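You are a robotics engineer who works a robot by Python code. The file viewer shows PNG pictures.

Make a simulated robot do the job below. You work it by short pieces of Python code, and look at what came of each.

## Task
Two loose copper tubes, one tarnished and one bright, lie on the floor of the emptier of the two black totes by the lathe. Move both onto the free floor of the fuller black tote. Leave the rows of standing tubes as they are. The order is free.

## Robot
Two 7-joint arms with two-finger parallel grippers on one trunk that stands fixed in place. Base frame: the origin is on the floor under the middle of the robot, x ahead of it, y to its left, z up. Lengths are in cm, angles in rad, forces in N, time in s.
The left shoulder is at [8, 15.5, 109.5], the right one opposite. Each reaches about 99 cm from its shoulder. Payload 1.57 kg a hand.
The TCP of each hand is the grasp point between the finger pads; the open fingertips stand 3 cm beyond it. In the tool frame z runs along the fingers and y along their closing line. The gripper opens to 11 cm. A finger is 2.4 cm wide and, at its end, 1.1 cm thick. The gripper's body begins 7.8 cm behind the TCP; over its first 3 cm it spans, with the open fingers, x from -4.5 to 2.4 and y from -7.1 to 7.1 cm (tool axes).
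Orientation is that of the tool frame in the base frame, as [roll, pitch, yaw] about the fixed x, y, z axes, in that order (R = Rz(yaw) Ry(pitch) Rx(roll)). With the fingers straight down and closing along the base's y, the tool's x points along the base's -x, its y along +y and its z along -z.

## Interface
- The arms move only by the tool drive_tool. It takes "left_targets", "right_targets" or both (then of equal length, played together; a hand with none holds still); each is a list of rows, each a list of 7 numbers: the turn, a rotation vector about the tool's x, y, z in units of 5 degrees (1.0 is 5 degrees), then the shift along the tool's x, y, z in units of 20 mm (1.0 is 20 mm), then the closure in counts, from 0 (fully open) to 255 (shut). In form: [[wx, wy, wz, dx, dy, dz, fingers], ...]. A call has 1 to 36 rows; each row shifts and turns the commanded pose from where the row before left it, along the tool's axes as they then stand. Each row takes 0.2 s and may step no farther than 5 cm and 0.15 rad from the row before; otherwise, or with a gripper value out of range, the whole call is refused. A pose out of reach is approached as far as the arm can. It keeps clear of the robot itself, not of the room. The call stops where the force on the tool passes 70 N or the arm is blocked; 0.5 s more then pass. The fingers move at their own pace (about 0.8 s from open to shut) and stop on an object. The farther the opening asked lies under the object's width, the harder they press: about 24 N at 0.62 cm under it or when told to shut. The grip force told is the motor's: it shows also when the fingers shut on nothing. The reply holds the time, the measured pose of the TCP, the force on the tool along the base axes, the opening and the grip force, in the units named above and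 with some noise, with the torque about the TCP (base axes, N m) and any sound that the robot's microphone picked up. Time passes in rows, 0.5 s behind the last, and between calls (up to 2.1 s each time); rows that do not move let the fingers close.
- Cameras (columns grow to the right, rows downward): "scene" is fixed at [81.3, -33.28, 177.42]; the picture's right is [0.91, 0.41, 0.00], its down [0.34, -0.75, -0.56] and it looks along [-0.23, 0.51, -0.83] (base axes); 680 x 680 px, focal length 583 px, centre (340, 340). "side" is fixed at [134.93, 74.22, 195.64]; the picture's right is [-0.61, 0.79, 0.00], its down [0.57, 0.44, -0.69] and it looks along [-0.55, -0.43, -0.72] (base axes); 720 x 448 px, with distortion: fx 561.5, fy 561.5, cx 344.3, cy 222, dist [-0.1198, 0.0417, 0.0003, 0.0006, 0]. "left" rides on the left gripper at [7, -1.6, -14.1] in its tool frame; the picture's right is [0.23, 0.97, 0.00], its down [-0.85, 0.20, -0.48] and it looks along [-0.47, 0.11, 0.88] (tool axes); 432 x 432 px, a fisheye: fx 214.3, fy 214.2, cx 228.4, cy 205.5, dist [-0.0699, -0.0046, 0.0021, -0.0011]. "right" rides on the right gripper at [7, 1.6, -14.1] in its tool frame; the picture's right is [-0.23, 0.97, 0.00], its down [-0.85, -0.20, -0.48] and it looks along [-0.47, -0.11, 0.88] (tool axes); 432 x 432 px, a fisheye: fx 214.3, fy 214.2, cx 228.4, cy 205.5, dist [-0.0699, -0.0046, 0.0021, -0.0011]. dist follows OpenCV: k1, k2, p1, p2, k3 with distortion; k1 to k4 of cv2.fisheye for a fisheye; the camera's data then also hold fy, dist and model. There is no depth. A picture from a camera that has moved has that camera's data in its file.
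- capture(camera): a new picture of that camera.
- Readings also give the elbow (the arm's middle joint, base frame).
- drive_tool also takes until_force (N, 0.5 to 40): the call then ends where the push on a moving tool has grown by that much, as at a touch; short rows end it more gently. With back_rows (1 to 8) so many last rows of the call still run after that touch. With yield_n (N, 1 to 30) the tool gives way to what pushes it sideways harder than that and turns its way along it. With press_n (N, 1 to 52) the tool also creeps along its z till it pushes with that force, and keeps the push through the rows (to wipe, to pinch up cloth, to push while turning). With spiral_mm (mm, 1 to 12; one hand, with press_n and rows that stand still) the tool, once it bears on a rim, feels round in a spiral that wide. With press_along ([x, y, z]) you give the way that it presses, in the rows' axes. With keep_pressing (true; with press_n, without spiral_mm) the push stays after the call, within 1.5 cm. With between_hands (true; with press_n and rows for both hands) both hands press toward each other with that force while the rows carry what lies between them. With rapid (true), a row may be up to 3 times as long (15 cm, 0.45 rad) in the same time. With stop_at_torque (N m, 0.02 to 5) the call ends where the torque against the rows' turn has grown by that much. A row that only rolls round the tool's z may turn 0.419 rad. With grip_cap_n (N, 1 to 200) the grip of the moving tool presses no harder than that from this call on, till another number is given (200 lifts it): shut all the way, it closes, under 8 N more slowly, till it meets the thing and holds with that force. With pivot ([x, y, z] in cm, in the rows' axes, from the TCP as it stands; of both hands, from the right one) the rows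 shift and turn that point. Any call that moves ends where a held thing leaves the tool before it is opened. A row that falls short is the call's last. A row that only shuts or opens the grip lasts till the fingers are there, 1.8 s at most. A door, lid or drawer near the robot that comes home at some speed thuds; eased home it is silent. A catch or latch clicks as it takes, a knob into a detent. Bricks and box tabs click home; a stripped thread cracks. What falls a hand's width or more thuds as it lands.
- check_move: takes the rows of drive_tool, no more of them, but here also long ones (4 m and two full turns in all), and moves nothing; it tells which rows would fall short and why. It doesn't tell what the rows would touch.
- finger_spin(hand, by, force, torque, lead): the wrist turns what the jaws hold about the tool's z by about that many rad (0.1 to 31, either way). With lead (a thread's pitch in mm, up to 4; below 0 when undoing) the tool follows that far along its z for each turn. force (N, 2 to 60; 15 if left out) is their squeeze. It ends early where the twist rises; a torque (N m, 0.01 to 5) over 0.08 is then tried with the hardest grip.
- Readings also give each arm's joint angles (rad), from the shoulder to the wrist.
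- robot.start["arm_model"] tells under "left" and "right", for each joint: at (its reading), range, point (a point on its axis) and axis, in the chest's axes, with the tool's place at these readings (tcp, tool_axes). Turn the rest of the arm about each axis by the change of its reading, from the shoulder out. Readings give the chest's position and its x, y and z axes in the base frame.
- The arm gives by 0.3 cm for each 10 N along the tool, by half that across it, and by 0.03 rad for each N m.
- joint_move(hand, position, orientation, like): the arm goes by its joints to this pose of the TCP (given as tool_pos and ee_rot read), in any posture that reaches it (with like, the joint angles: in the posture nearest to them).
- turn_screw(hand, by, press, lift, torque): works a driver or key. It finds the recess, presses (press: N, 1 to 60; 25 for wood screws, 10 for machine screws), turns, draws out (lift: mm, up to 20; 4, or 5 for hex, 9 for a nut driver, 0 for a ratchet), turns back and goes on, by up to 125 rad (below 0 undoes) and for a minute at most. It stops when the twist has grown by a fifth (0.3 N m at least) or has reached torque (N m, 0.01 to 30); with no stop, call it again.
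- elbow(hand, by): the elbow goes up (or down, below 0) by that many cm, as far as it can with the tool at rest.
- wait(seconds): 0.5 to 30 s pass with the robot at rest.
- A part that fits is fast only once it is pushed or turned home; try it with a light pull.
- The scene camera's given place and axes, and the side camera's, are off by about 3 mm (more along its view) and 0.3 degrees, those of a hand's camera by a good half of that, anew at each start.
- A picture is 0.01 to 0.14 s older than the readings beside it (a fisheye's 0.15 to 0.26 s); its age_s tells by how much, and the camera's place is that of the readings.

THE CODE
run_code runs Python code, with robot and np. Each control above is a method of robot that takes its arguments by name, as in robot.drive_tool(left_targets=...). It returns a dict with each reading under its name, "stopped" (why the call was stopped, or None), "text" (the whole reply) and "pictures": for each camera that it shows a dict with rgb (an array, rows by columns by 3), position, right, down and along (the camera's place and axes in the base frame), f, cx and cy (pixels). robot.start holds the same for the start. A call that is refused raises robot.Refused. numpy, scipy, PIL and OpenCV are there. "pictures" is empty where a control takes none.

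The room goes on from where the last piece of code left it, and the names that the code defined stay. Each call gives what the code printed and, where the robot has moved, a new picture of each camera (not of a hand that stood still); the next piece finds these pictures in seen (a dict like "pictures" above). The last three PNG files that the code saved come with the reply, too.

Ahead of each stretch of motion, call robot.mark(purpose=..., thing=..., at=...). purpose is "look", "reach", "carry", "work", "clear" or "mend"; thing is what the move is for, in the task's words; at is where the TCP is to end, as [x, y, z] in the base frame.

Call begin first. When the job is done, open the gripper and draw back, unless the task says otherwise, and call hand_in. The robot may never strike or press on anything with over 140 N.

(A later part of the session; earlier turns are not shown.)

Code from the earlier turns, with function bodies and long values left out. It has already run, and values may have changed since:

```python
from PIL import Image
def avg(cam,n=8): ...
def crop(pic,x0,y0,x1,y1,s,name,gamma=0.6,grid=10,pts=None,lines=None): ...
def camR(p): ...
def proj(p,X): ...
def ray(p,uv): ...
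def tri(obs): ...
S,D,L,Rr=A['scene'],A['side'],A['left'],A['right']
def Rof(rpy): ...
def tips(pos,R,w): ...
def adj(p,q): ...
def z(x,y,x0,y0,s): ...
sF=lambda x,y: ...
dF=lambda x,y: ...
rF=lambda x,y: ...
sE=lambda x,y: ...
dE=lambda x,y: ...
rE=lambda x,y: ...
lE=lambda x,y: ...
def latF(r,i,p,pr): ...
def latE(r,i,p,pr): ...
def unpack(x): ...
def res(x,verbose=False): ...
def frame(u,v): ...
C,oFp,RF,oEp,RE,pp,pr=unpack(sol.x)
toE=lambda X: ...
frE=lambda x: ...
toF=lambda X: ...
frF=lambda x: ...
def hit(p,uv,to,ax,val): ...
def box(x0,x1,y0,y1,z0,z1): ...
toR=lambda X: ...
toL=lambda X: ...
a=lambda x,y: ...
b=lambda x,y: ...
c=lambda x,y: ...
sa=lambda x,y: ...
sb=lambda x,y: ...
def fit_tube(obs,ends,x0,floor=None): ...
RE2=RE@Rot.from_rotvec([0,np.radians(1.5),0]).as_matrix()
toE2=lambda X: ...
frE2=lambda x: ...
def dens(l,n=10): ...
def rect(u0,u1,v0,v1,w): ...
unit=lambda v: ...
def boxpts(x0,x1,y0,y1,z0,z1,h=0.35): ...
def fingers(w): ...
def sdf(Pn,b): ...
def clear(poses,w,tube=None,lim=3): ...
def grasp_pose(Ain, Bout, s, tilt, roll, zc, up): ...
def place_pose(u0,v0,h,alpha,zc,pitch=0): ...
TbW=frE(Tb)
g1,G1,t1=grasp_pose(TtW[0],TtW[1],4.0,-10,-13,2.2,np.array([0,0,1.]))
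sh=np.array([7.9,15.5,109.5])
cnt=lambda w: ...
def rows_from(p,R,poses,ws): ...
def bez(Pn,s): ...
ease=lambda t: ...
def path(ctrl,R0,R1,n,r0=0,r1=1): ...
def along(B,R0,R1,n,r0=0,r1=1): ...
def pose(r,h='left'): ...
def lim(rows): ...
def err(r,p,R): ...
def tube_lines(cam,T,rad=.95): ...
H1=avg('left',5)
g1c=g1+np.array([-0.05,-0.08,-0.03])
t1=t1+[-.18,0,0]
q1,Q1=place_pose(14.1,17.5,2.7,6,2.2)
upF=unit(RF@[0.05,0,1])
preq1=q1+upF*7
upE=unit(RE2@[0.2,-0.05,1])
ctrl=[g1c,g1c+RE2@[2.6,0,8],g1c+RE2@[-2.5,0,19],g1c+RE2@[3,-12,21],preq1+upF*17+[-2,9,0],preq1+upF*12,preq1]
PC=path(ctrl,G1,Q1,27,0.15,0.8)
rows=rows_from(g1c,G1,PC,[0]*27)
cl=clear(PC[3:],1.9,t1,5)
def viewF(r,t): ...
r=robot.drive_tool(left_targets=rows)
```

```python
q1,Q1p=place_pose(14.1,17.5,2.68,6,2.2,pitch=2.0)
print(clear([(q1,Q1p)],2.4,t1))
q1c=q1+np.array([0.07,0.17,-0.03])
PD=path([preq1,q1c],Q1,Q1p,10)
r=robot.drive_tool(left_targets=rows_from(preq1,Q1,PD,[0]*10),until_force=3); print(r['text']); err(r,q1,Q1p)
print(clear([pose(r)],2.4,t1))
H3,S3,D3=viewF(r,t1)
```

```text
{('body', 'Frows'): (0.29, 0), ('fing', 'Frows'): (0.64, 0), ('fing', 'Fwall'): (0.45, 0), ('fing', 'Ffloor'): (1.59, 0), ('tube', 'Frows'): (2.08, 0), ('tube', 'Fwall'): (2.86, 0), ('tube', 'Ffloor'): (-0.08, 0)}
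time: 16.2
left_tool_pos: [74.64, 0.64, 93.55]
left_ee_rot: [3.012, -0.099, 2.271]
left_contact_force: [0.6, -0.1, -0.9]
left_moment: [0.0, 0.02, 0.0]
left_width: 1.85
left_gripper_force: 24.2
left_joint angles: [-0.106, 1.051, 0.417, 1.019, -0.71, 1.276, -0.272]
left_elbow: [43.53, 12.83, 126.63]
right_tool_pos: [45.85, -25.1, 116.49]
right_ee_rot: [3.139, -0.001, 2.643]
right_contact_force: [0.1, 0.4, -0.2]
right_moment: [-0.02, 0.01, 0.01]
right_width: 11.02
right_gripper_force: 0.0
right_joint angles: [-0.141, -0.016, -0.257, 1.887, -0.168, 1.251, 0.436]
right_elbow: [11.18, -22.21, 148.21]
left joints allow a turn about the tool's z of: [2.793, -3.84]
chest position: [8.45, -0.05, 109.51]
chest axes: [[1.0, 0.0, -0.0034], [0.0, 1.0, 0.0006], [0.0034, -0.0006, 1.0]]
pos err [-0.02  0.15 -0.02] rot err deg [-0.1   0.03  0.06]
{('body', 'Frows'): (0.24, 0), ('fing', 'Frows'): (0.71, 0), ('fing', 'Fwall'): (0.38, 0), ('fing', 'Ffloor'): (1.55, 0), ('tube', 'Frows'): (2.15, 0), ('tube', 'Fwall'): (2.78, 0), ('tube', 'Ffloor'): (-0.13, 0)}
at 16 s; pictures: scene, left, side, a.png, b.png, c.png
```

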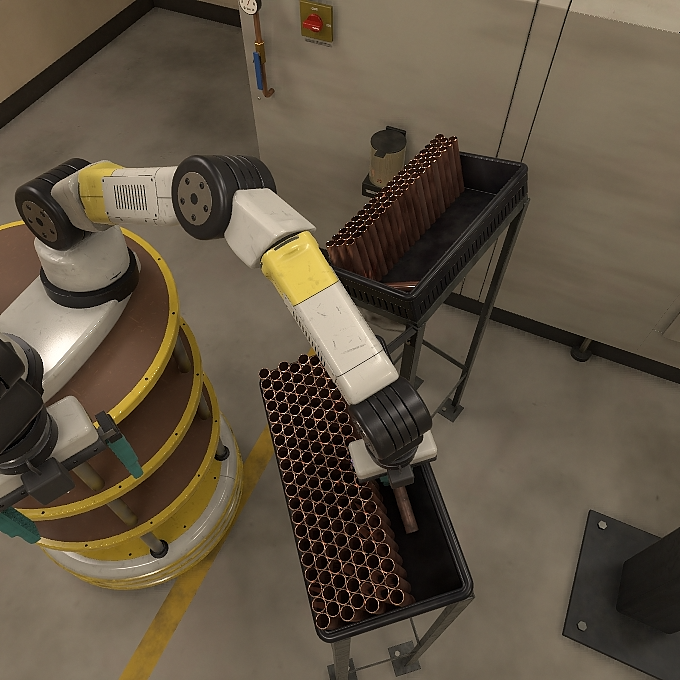

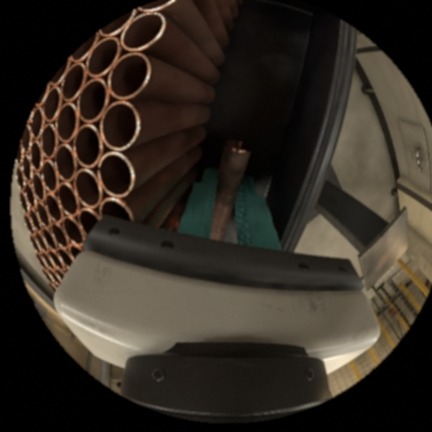

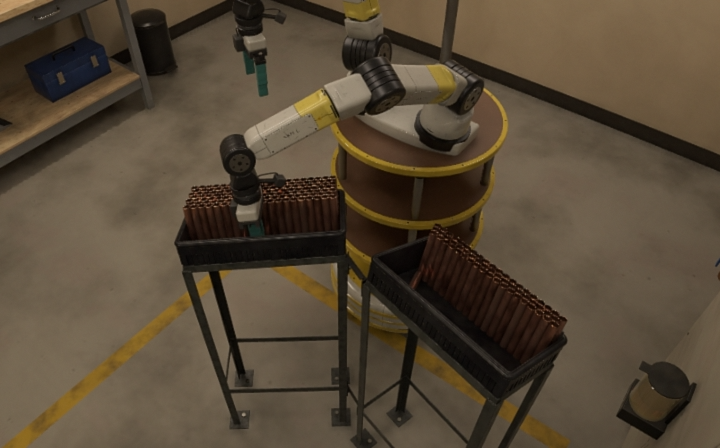

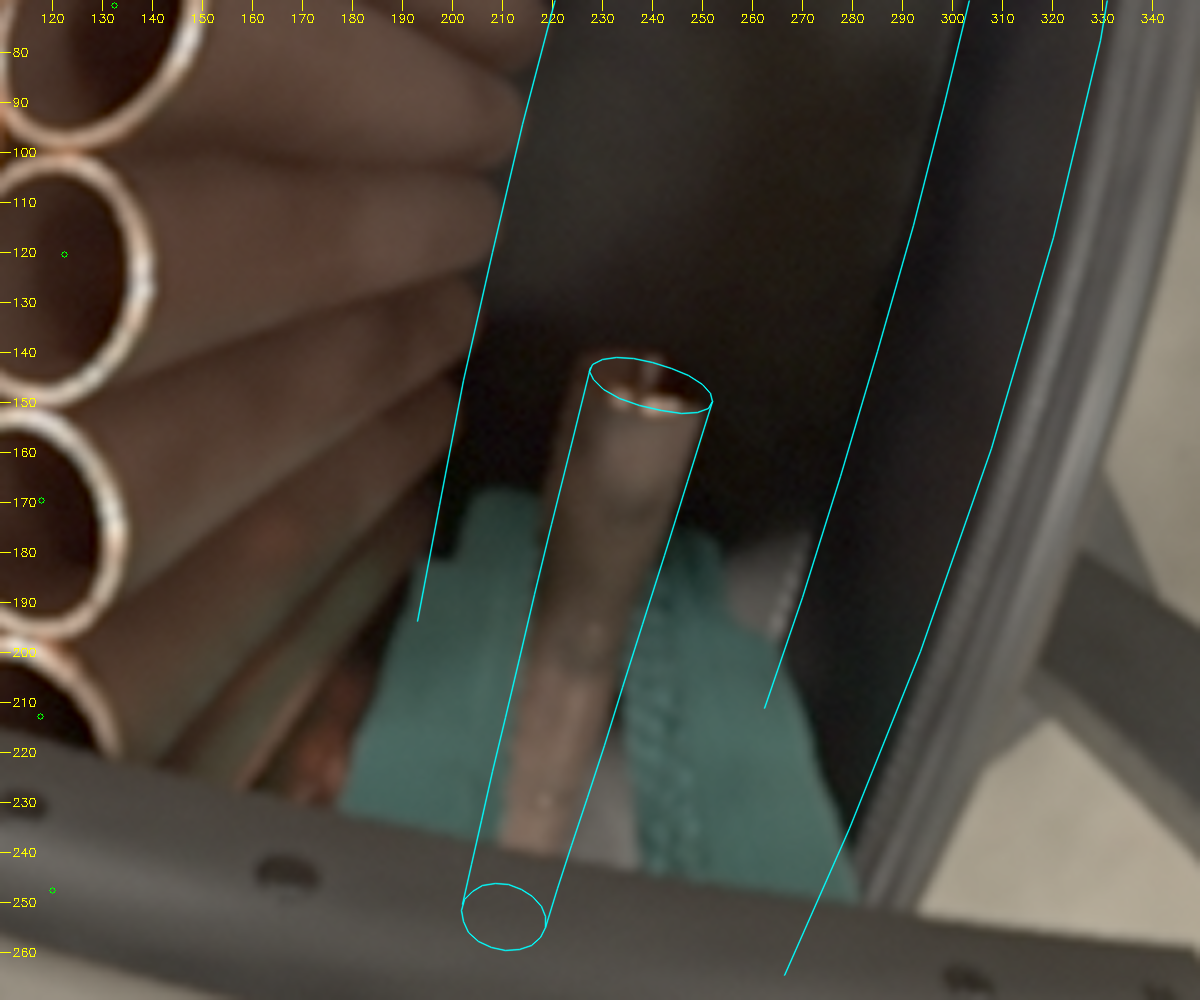

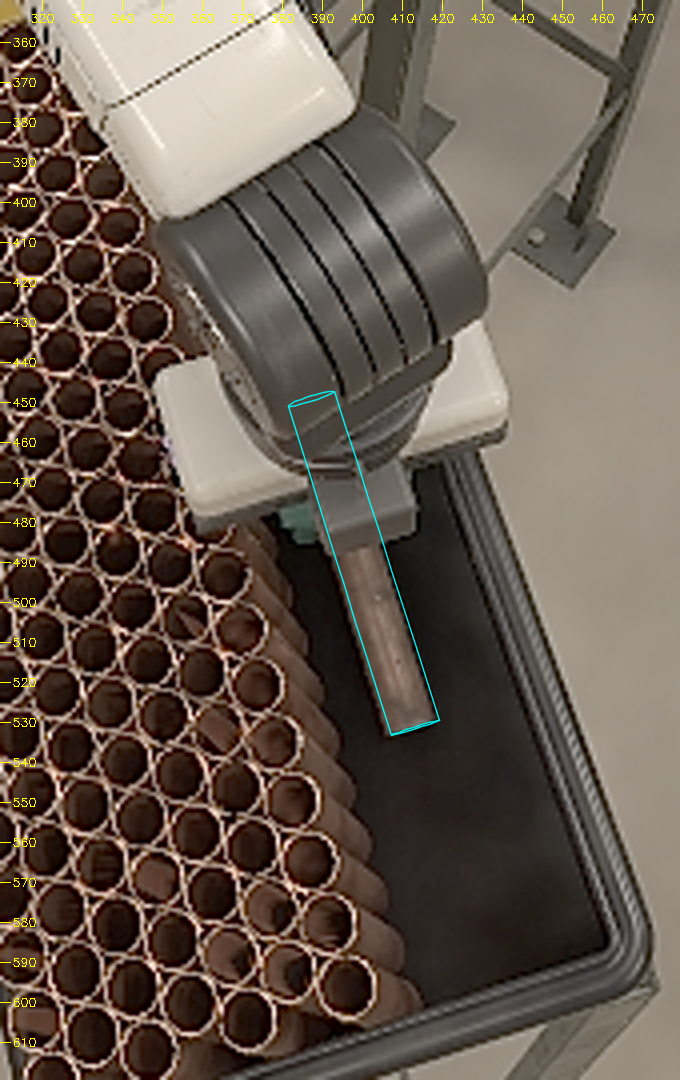

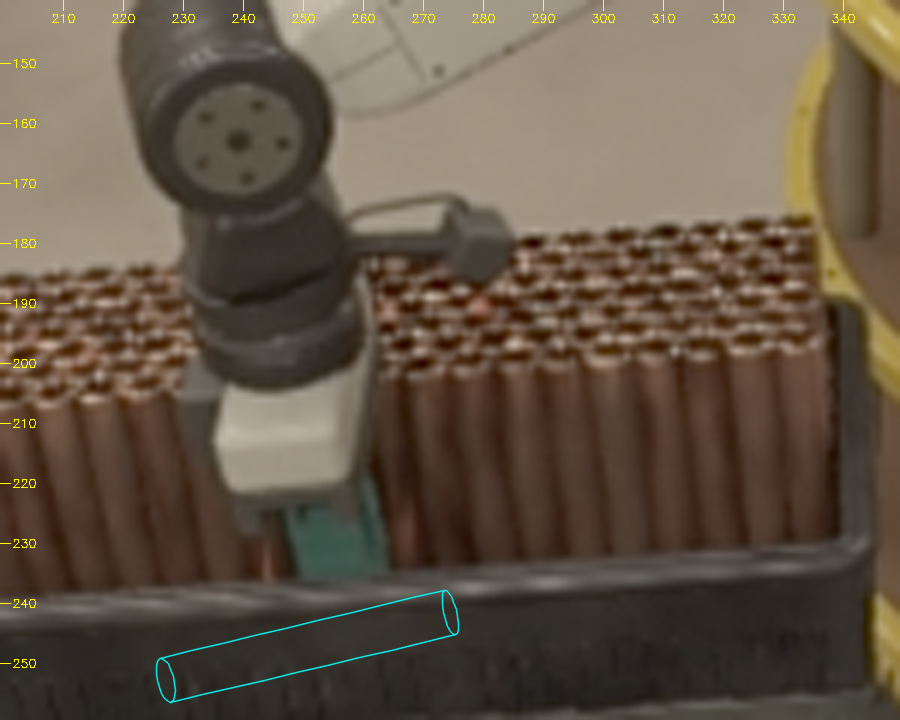

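```python
out1=q1c+upF*13
robot.mark(purpose='clear',thing='tarnished copper tube',at=[float(v) for v in out1])
r=robot.drive_tool(left_targets=[[0,0,0,0,0,0,cnt(2.35)]]); print(r['text'])
crop(avg('left',4),110,70,350,270,4,'a.png'); crop(avg('scene',4),310,350,480,620,3,'b.png')
g2,G2,t2=grasp_pose(TbW[0],TbW[1],9.0,9,0,2.42,RE2[:,2])
print(g2,t2,clear([(g2,G2)],4.0))
```

```text
time: 17.2
left_tool_pos: [74.64, 0.62, 93.57]
left_ee_rot: [3.012, -0.101, 2.271]
left_contact_force: [-0.7, -0.6, 1.2]
left_mean force: [-0.01, 0.33, -0.6]
left_moment: [0.01, -0.01, 0.0]
left_width: 2.35
left_gripper_force: 0.1
left_joint angles: [-0.108, 1.052, 0.417, 1.016, -0.71, 1.279, -0.274]
left_elbow: [43.33, 12.84, 126.54]
right_tool_pos: [45.85, -25.1, 116.5]
right_ee_rot: [3.139, -0.001, 2.643]
right_contact_force: [0.7, -0.3, 0.4]
right_mean force: [-0.13, -0.2, 0.13]
right_moment: [0.0, 0.0, 0.0]
right_width: 11.02
right_gripper_force: 0.0
right_joint angles: [-0.141, -0.016, -0.257, 1.887, -0.168, 1.251, 0.436]
right_elbow: [11.18, -22.21, 148.21]
left joints allow a turn about the tool's z of: [2.793, -3.84]
chest position: [8.44, -0.05, 109.51]
chest axes: [[1.0, 0.0, -0.0034], [0.0, 1.0, 0.0006], [0.0034, -0.0006, 1.0]]
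[64.07 37.53 93.51] [[ 8.89 -0.    3.83]
 [-3.76 -0.    1.83]] {('body', 'Ewall'): (2.45, 0), ('fing', 'Ewall'): (1.15, 0), ('fing', 'Efloor'): (0.18, 0)}
at 17 s; pictures: scene, left, side, a.png, b.png
```

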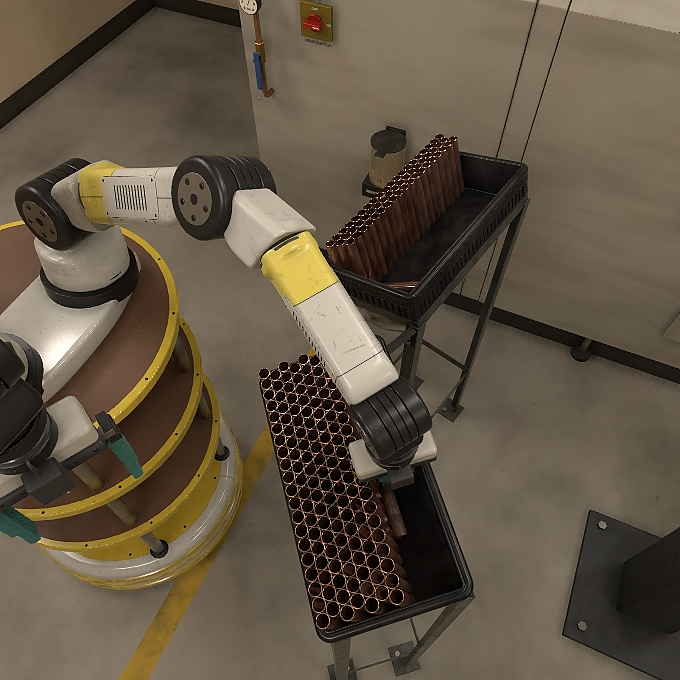

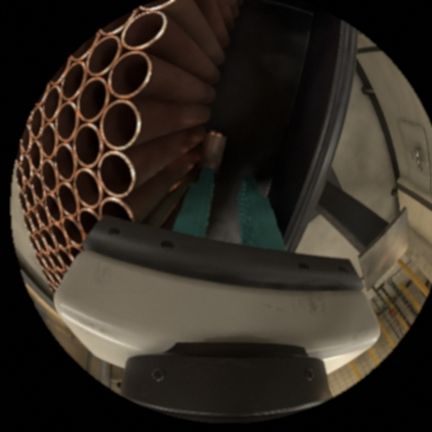

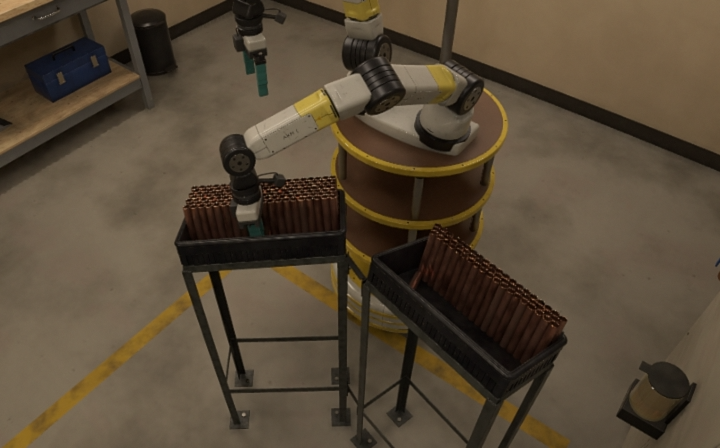

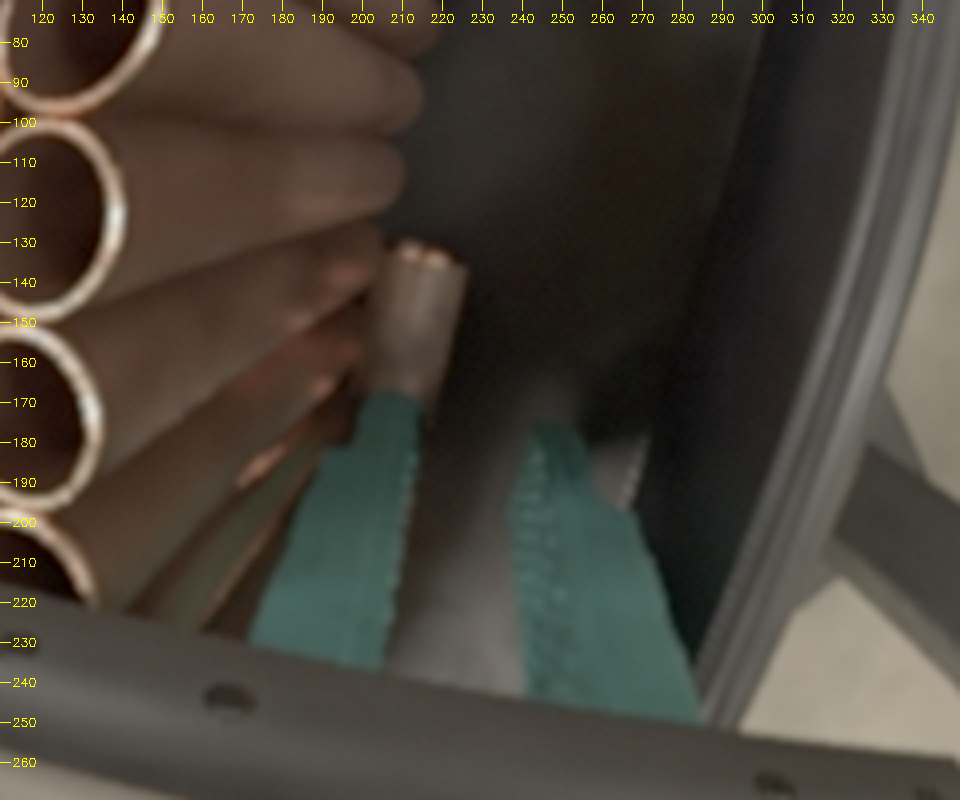

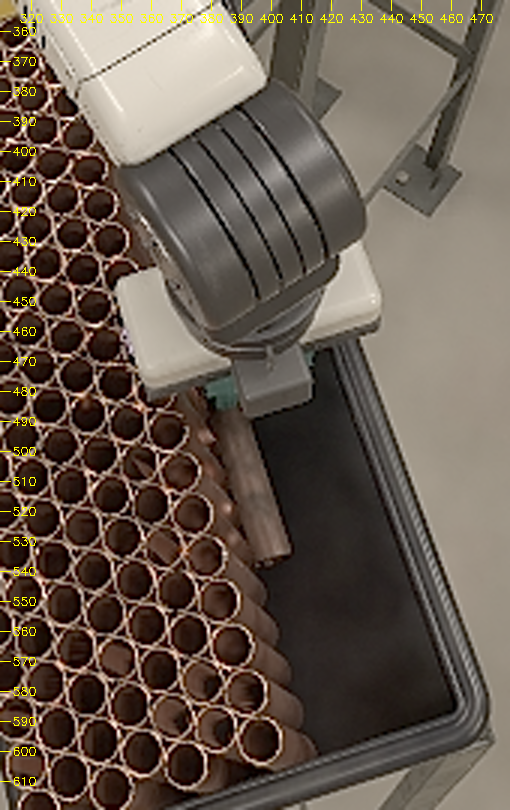

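```python
pre2=g2+RE2@[0.1,0,6]
Pa=path([q1c,out1],Q1p,Q1p,6)
Pb=path([out1,out1+upF*4+[-1.5,5,0],pre2+RE2@[2.5,-7,12],pre2+RE2@[0.2,0,9],pre2],Q1p,G2,17,0.02,0.88)
wb=np.interp(range(17),[1,8],[2.35,4.0])
ra=rows_from(q1c,Q1p,Pa,[2.35]*6); rb=rows_from(out1,Q1p,Pb,wb)
ca=clear(Pa,2.35); cb=clear(Pb,wb,lim=5); print(lim(ra),lim(rb),ca,cb); print(np.array([p for p,_ in Pb]))
ck=robot.check_move(left_targets=ra+rb)['text']; print(ck)
if min(v[0] for v in cb.values())>1.2 and lim(rb)[0]<.148 and lim(rb)[1]<4.9 and 'every row' in ck:
    r=robot.drive_tool(left_targets=ra)
    if not r['stopped']:
        robot.mark(purpose='reach',thing='bright copper tube',at=[float(v) for v in g2])
        r=robot.drive_tool(left_targets=rb)
    print(r['text']); err(r,pre2,G2)
    H4=avg('left',5); pc,Rc=pose(r)
    crop(H4,130,50,330,260,5,'a.png',lines=tube_lines(H4,TbW),pts=proj(H4,frE([latE(2,i,pp,pr) for i in range(19)])))
```

```text
(np.float64(2.7043697675979773e-17), np.float64(3.129629629629644)) (np.float64(0.16687980133588973), np.float64(4.126301281135874)) {('body', 'Frows'): (1.19, 0), ('fing', 'Frows'): (0.87, 0), ('fing', 'Fwall'): (0.38, 0), ('fing', 'Ffloor'): (2.48, 0)} {('fing', 'Frows'): (3.06, 0), ('fing', 'Ewall'): (2.13, 16), ('fing', 'Eend0'): (3.3, 14)}
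[[ 73.29  -1.13 106.57]
 [ 72.81  -0.03 107.14]
 [ 72.04   1.78 107.76]
 [ 71.01   4.21 108.32]
 [ 69.8    7.15 108.79]
 [ 68.46  10.48 109.13]
 [ 67.06  14.11 109.33]
 [ 65.65  17.93 109.37]
 [ 64.3   21.83 109.2 ]
 [ 63.09  25.69 108.78]
 [ 62.09  29.38 108.04]
 [ 61.41  32.72 106.86]
 [ 61.19  35.38 105.1 ]
 [ 61.47  36.92 102.93]
 [ 61.92  37.47 101.  ]
 [ 62.27  37.58  99.72]
 [ 62.4   37.59  99.27]]
every row is in reach
at 17 s; pictures: scene, side
```

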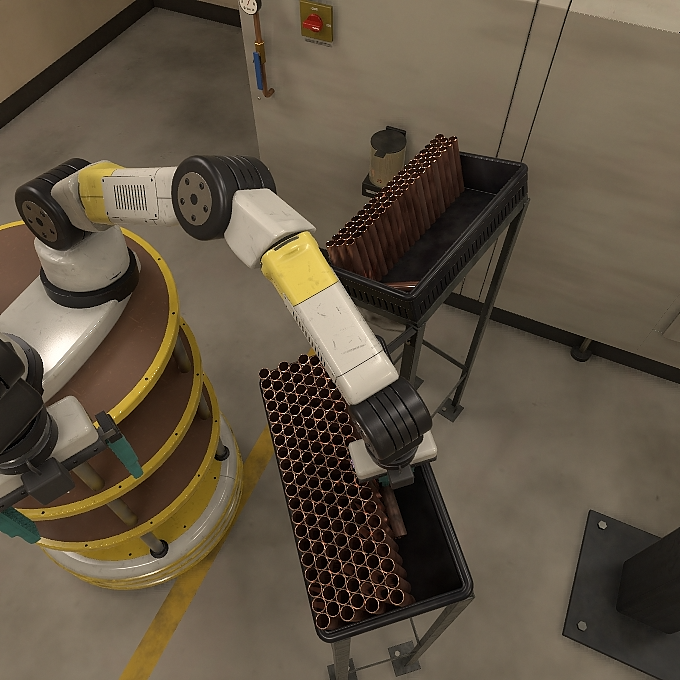

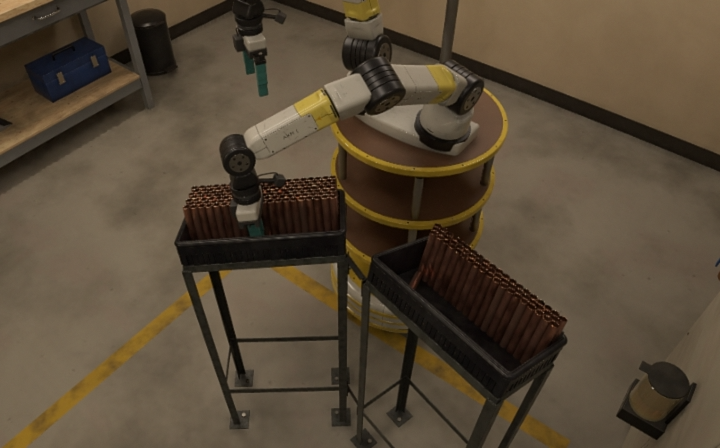

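```python
Pb=path([out1,out1+upF*4+[-1.5,5,0],pre2+RE2@[2.5,-7,12],pre2+RE2@[0.2,0,9],pre2],Q1p,G2,17)
rb=rows_from(out1,Q1p,Pb,wb); cb=clear(Pb,wb,lim=5); print(lim(rb),cb)
if min(v[0] for v in cb.values())>1.2 and lim(rb)[0]<.148 and lim(rb)[1]<4.9:
    r=robot.drive_tool(left_targets=ra)
    if not r['stopped']:
        robot.mark(purpose='reach',thing='bright copper tube',at=[float(v) for v in g2])
        r=robot.drive_tool(left_targets=rb)
    print(r['text']); err(r,pre2,G2)
    H4=avg('left',5); pc,Rc=pose(r)
    crop(H4,130,50,330,260,5,'a.png',lines=tube_lines(H4,TbW),pts=proj(H4,frE([latE(2,i,pp,pr) for i in range(19)])))
    S4=avg('scene',5)
    crop(S4,310,330,480,620,4,'b.png',lines=tube_lines(C['S'],frF([[11.83,8.7,-11.75],[11.83,21.4,-11.75]])))
```

```text
(np.float64(0.0973345420493429), np.float64(4.126301281135876)) {('fing', 'Frows'): (3.06, 0), ('fing', 'Ewall'): (2.13, 16), ('fing', 'Eend0'): (3.3, 14)}
time: 23.1
left_tool_pos: [62.2, 37.66, 99.28]
left_ee_rot: [-3.073, 0.127, -2.943]
left_contact_force: [-0.7, -0.6, 0.0]
left_moment: [-0.02, 0.01, 0.01]
left_width: 3.94
left_gripper_force: 0.1
left_joint angles: [0.592, 0.534, 0.29, 1.595, -0.271, 0.874, -0.012]
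left_elbow: [27.77, 32.59, 139.04]
right_tool_pos: [45.84, -24.86, 116.68]
right_ee_rot: [3.139, -0.001, 2.643]
right_contact_force: [-0.2, 1.0, 0.3]
right_moment: [-0.02, -0.01, 0.0]
right_width: 11.02
right_gripper_force: 0.0
right_joint angles: [-0.141, -0.014, -0.257, 1.885, -0.168, 1.251, 0.436]
right_elbow: [11.32, -22.58, 148.35]
left joints allow a turn about the tool's z of: [3.491, -4.014]
chest position: [8.32, 0.07, 109.42]
chest axes: [[1.0, 0.0, -0.0029], [0.0, 1.0, -0.0004], [0.0029, 0.0004, 1.0]]
pos err [-0.2   0.07  0.01] rot err deg [-0.24  0.09  0.06]
at 23 s; pictures: scene, left, side, a.png, b.png
```

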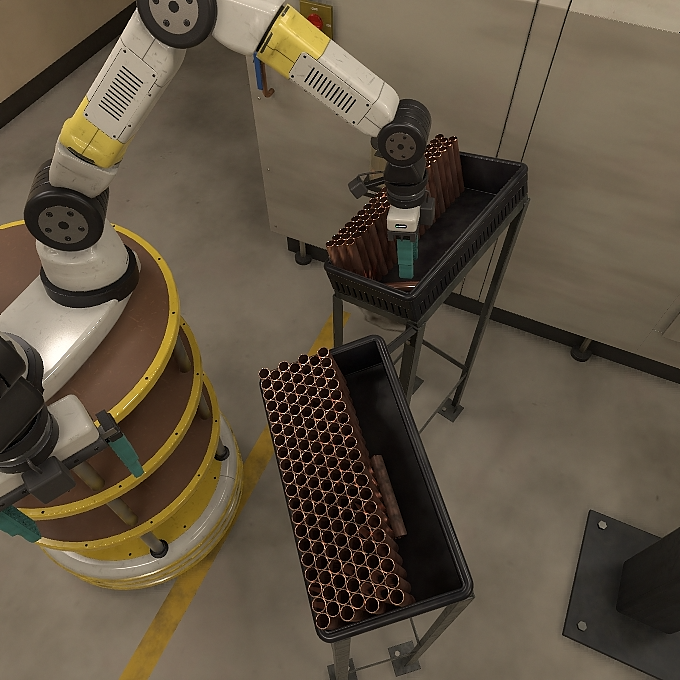

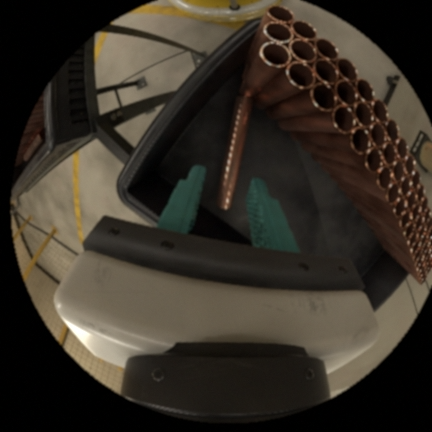

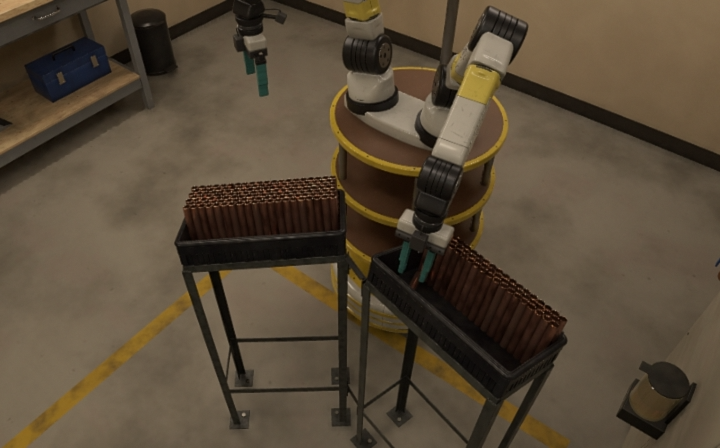

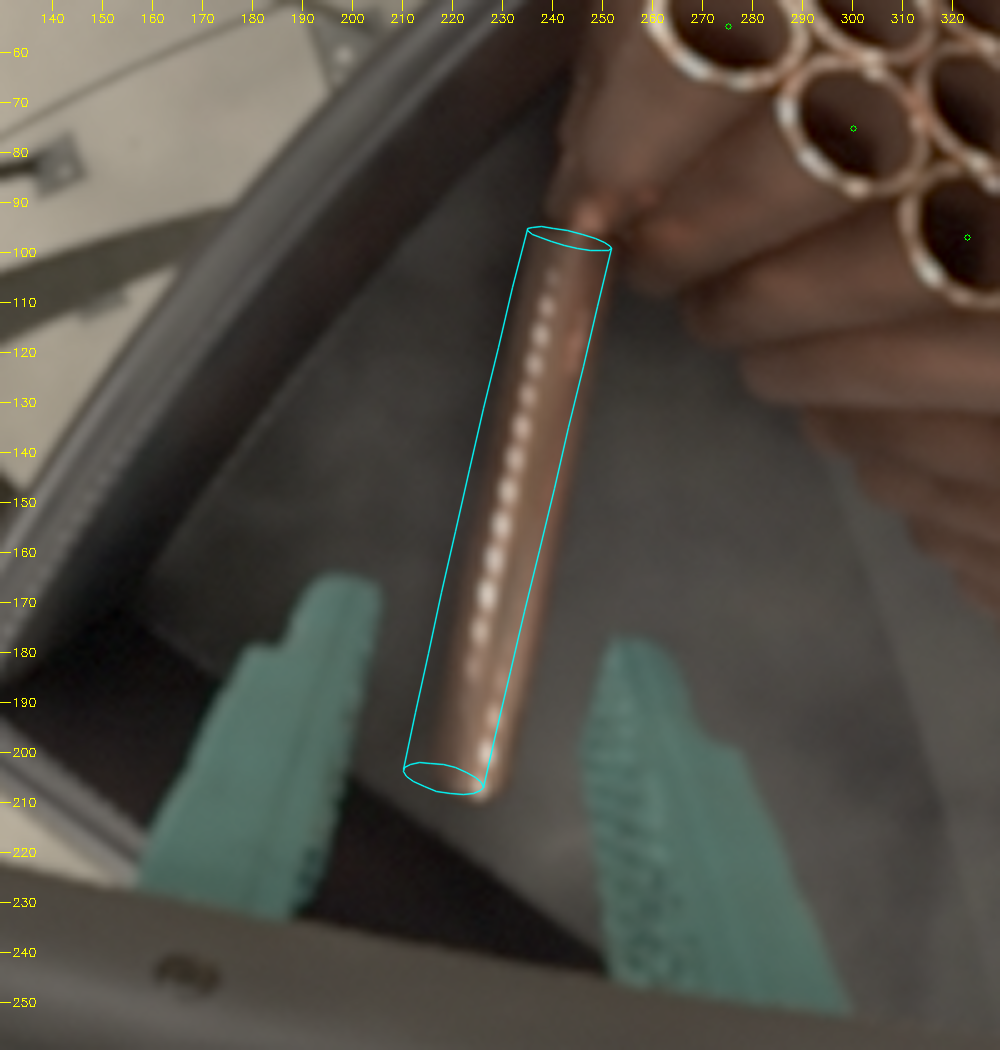

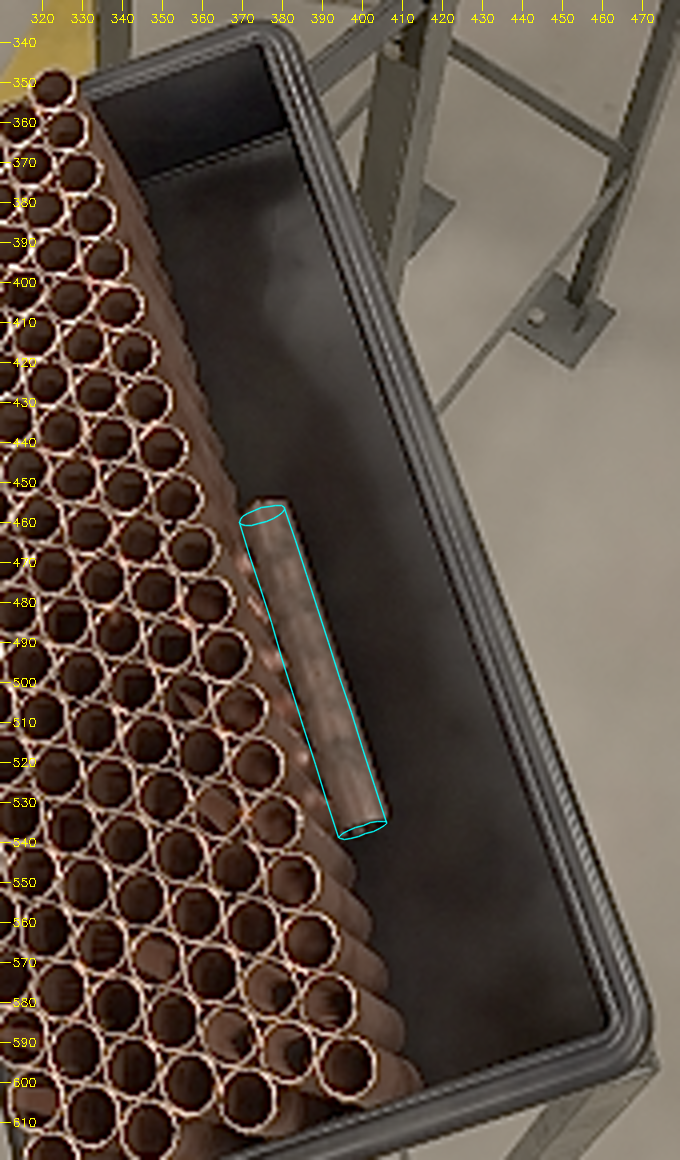

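```python
C['H1']=H1; C['H4']=H4
h1=lambda x,y:z(x,y,70,100,5); h4=lambda x,y:z(x,y,130,50,5)
for o in ([('H1',h1(161,566)),('H4',h4(466,783))],[('L',(169.2,211.8)),('H4',h4(466,783))],[('R',(379.3,187)),('H4',h4(466,783))],[('R',(379.3,187)),('H1',h1(161,566))]):
    X,e=tri([(C[k],uv) for k,uv in o]); print([k for k,_ in o],X,toE2(X),e)
D4=avg('side',5)
crop(S,370,260,430,305,8,'t1.png',lines=tube_lines(C['S'],TbW)[:0]); crop(S4,370,260,430,305,8,'t2.png')
crop(D,390,255,450,300,8,'t3.png'); crop(D4,390,255,450,300,8,'t4.png')
im=[np.array(Image.open(f't{i}.png')) for i in(1,2,3,4)]
Image.fromarray(np.vstack([np.hstack(im[:2]),np.hstack(im[2:])])).save('a.png')
crop(H4,190,80,280,220,8,'b.png',gamma=0.5,grid=5)
crop(H4,110,40,330,260,4,'c.png',lines=[proj(H4,frE2(rect(4.15,17.2,-.85,37.5,-12.7))),proj(H4,frE2(rect(-1.3,17.2,-.85,37.5,-4.5)))])
```

```text
['H1', 'H4'] [67.69 38.53 92.7 ] [ 15.42   7.97 -11.19] [[1.0, -1.1], [-1.5, 0.8]]
['L', 'H4'] [67.25 38.52 93.38] [ 15.22   7.89 -10.41] [[0.2, -0.7], [-0.8, 1.5]]
['R', 'H4'] [68.32 38.83 91.63] [ 15.62   8.35 -12.39] [[-0.1, -0.2], [-0.1, 0.5]]
['R', 'H1'] [67.94 38.26 92.34] [ 15.62   7.75 -11.61] [[0.0, -0.0], [0.0, 0.1]]
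at 23 s; pictures: a.png, b.png, c.png
```

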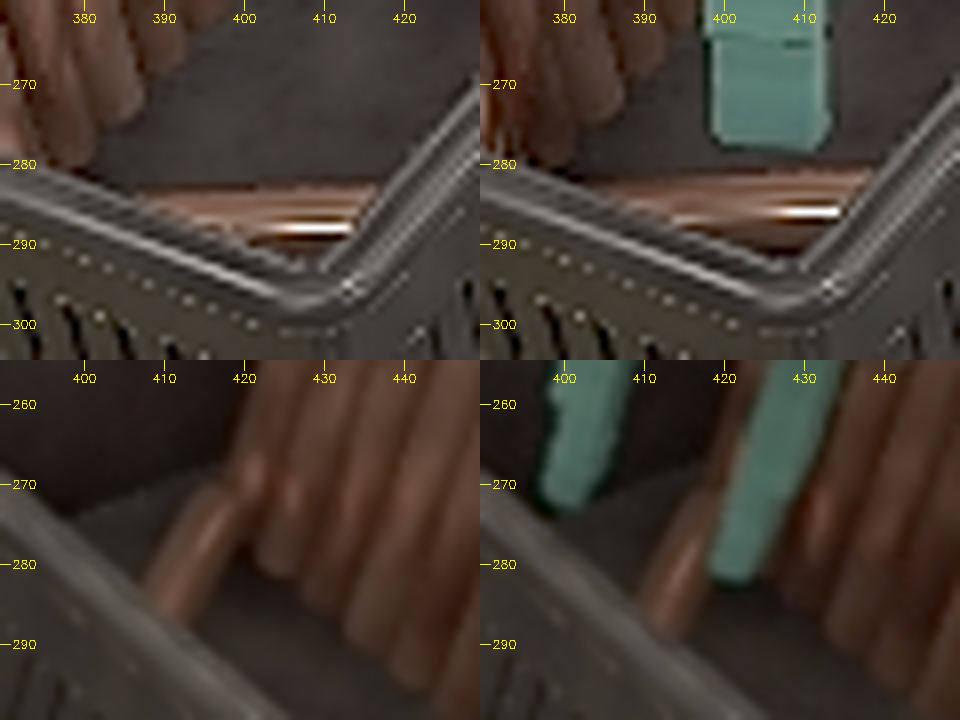

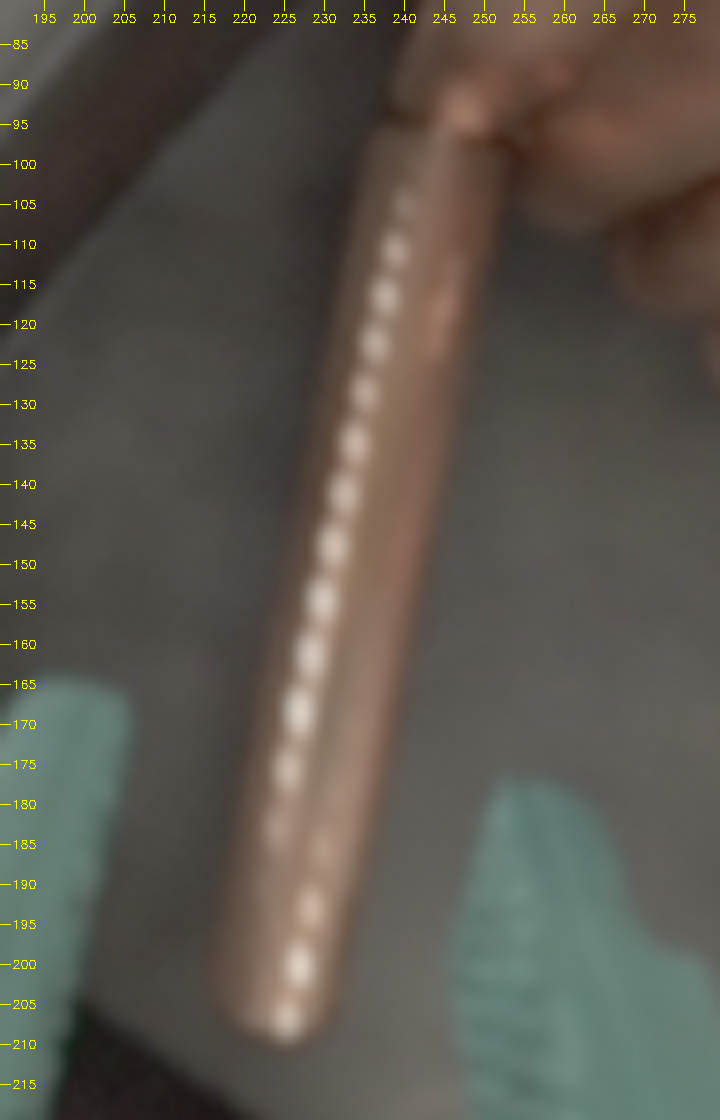

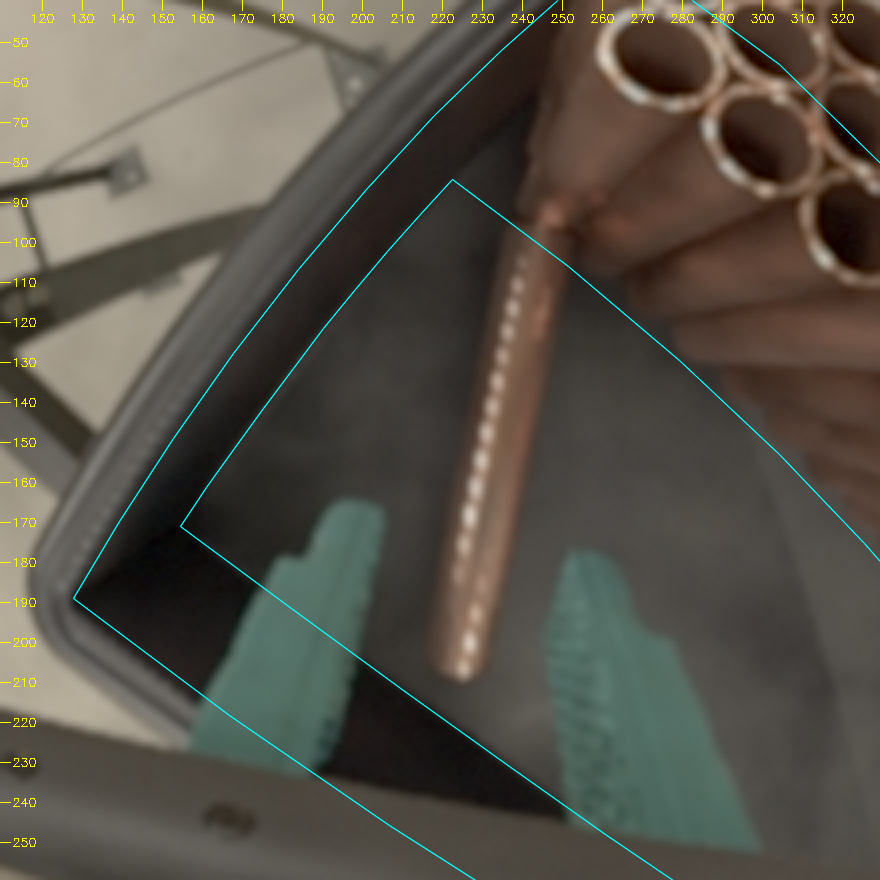

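```python
a_=hit(H4,(244.3,97.0),toE2,2,-11.73); b_=hit(H4,(223.7,205.8),toE2,2,-11.73); print(a_,b_,np.linalg.norm(a_-b_))
TbW2=frE2([a_,b_])
g2,G2n,t2=grasp_pose(TbW2[0],TbW2[1],9.0,9,0,2.38,RE2[:,2]); print(g2,t2,clear([(g2,G2n)],4.0))
g2c=g2+np.array([0.15,-0.04,0])
P2=path([pre2,g2c],G2,G2n,8)
r=robot.drive_tool(left_targets=rows_from(pre2,G2,P2,[4.0]*8),until_force=4); print(r['stopped'],r['left_contact_force']); err(r,g2,G2n)
if not r['stopped']:
    r=robot.drive_tool(left_targets=[[0,0,0,0,0,0,255]]); print(r['text']); err(r,g2,G2n)
H=avg('left',4); pc,Rc=pose(r)
crop(H,150,50,310,260,5,'a.png',lines=tube_lines(H,t2@Rc.T+pc))
crop(avg('scene',4),360,230,450,320,8,'b.png',lines=tube_lines(C['S'],t2@Rc.T+pc))
```

```text
[  4.03   2.09 -11.73] [ 15.28   8.22 -11.73] 12.808921792621735
[63.9  37.99 93.43] [[ 8.89 -0.    3.79]
 [-3.76 -0.    1.78]] {('body', 'Ewall'): (2.45, 0), ('fing', 'Ewall'): (1.35, 0), ('fing', 'Efloor'): (0.17, 0)}
None [-0.1, 0.6, 0.0]
pos err [ 0.05 -0.12  0.26] rot err deg [-0.09 -0.03  0.11]
time: 26.9
left_tool_pos: [63.97, 37.88, 93.71]
left_ee_rot: [-3.058, 0.128, -2.902]
left_contact_force: [-0.1, 1.2, -0.2]
left_mean force: [-0.05, 0.21, 0.02]
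left_moment: [-0.02, -0.02, -0.03]
left_width: 1.87
left_gripper_force: 23.8
left_joint angles: [0.572, 0.646, 0.255, 1.569, -0.283, 0.784, 0.028]
left_elbow: [31.02, 33.5, 136.04]
right_tool_pos: [45.84, -24.85, 116.68]
right_ee_rot: [3.139, -0.001, 2.643]
right_contact_force: [-0.2, -0.1, -0.7]
right_mean force: [0.08, 0.04, 0.06]
right_moment: [0.02, 0.03, -0.01]
right_width: 11.02
right_gripper_force: 0.1
right_joint angles: [-0.141, -0.014, -0.257, 1.885, -0.168, 1.251, 0.436]
right_elbow: [11.32, -22.58, 148.35]
left joints allow a turn about the tool's z of: [3.491, -3.84]
chest position: [8.33, 0.07, 109.42]
chest axes: [[1.0, 0.0, -0.0029], [0.0, 1.0, -0.0005], [0.0029, 0.0005, 1.0]]
pos err [ 0.07 -0.11  0.28] rot err deg [-0.08  0.04  0.22]
at 27 s; pictures: scene, left, side, a.png, b.png
```

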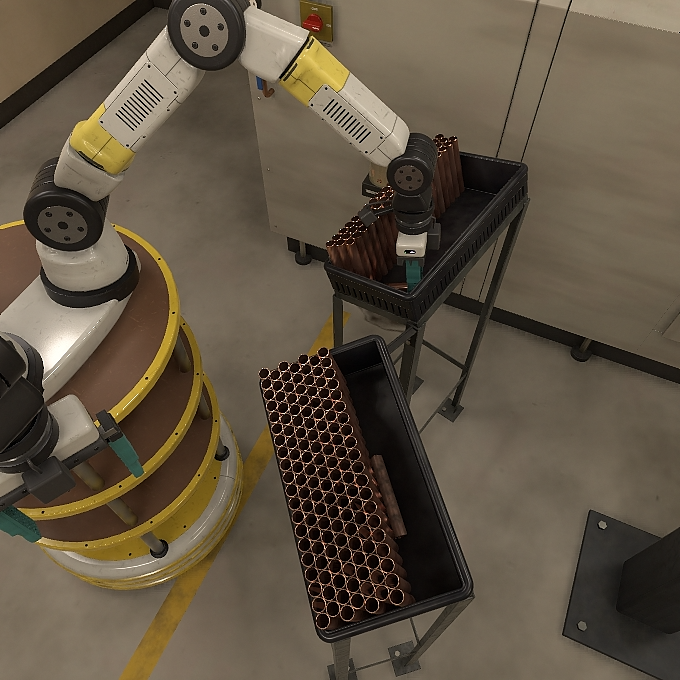

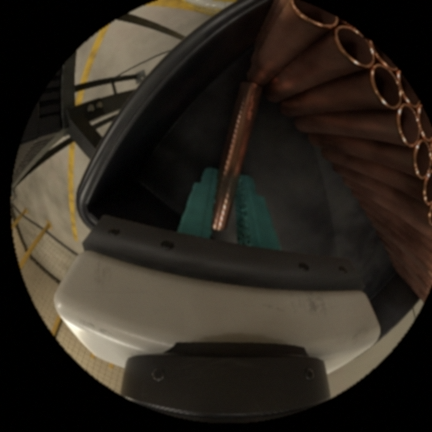

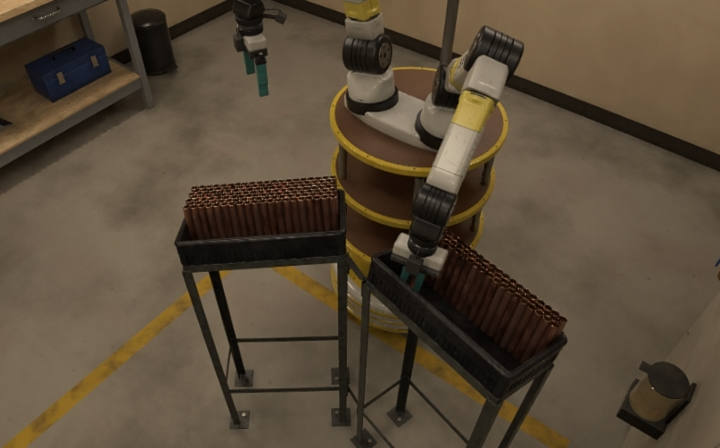

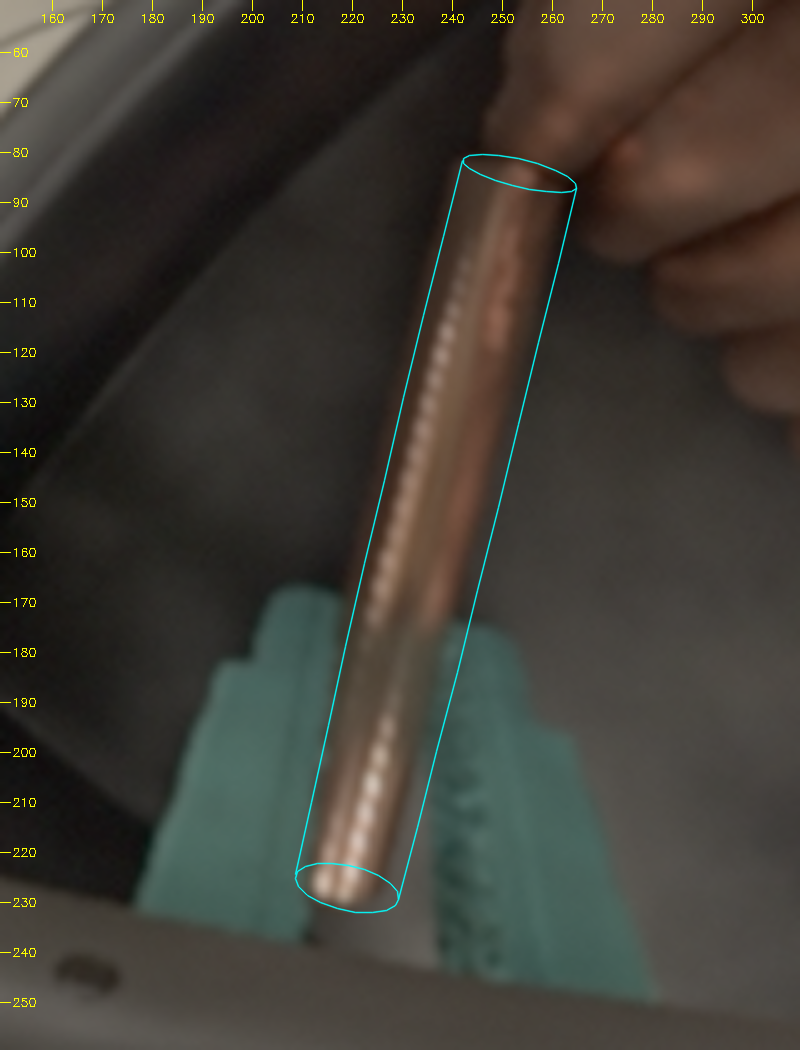

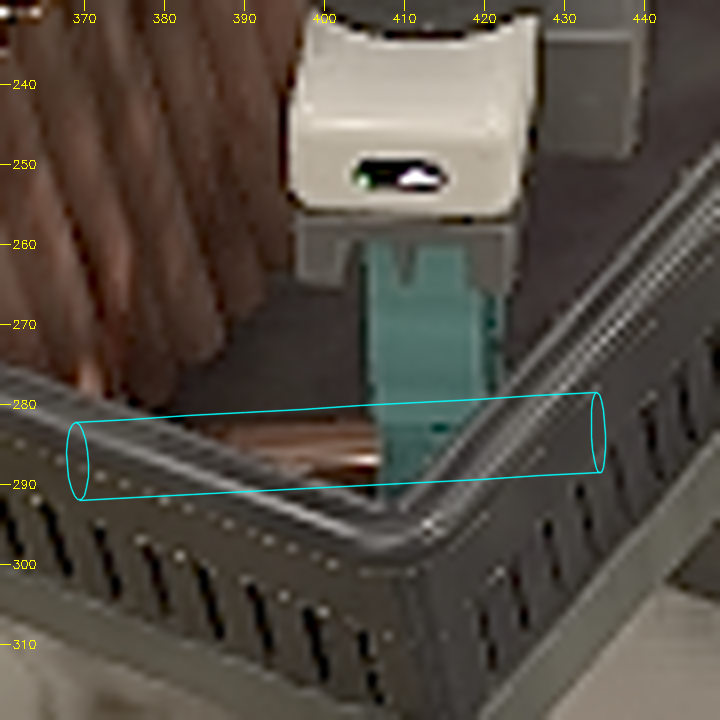

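```python
Hg=avg('left',8)
t2=t2+[0,0,0.28]
q2,Q2=place_pose(14.1,26.9,2.25,6,2.66,pitch=0.3); print(q2,clear([(q2,Q2)],2.35,t2))
mid2=g2c+RE2@[0.7,0.4,6.5]
Pm=path([g2c,g2c+RE2@[0.6,0.3,1.5],mid2],G2n,G2n,6); print(clear(Pm[1:],1.9,t2))
robot.mark(purpose='carry',thing='bright copper tube',at=[float(v) for v in q2])
r=robot.drive_tool(left_targets=rows_from(g2c,G2n,Pm,[0]*6)); print(r['text']); err(r,mid2,G2n)
H5=avg('left',8); pc,Rc=pose(r)
crop(Hg,180,60,290,250,5,'t1.png'); crop(H5,180,60,290,250,5,'t2.png')
Image.fromarray(np.hstack([np.array(Image.open(f't{i}.png')) for i in(1,2)])).save('a.png')
crop(avg('scene',6),345,220,445,310,9,'b.png',lines=tube_lines(C['S'],t2@Rc.T+pc)+[proj(C['S'],t) for t in tips(pc,Rc,1.9)][:1])
```

```text
[68.63  7.76 94.21] {('body', 'Frows'): (0.4, 0), ('fing', 'Frows'): (0.72, 0), ('fing', 'Fwall'): (0.43, 0), ('fing', 'Ffloor'): (1.66, 0), ('tube', 'Frows'): (2.13, 0), ('tube', 'Fwall'): (2.89, 0), ('tube', 'Fend1'): (0.85, 0), ('tube', 'Ffloor'): (-0.05, 0)}
{('fing', 'Ewall'): (1.54, 0), ('fing', 'Efloor'): (1.77, 0), ('tube', 'Erows'): (-0.58, 0), ('tube', 'Ewall'): (0.16, 4), ('tube', 'Eend0'): (2.17, 0), ('tube', 'Efloor'): (1.34, 0)}
time: 28.5
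left_tool_pos: [62.71, 38.11, 99.94]
left_ee_rot: [-3.058, 0.128, -2.902]
left_contact_force: [0.3, 0.4, -0.5]
left_moment: [-0.02, -0.02, 0.02]
left_width: 1.87
left_gripper_force: 24.0
left_joint angles: [0.585, 0.538, 0.274, 1.562, -0.241, 0.895, 0.0]
left_elbow: [28.0, 32.24, 139.39]
right_tool_pos: [45.85, -24.85, 116.68]
right_ee_rot: [3.141, -0.001, 2.643]
right_contact_force: [0.2, -0.5, -0.3]
right_moment: [0.0, -0.02, -0.02]
right_width: 11.02
right_gripper_force: 0.1
right_joint angles: [-0.141, -0.012, -0.257, 1.885, -0.168, 1.251, 0.436]
right_elbow: [11.32, -22.58, 148.35]
left joints allow a turn about the tool's z of: [3.491, -3.84]
chest position: [8.32, 0.07, 109.42]
chest axes: [[1.0, 0.0, -0.0029], [0.0, 1.0, -0.0004], [0.0029, 0.0004, 1.0]]
pos err [-0.18 -0.15  0.07] rot err deg [-0.08  0.04  0.22]
at 29 s; pictures: scene, left, side, t2.png, a.png, b.png
```

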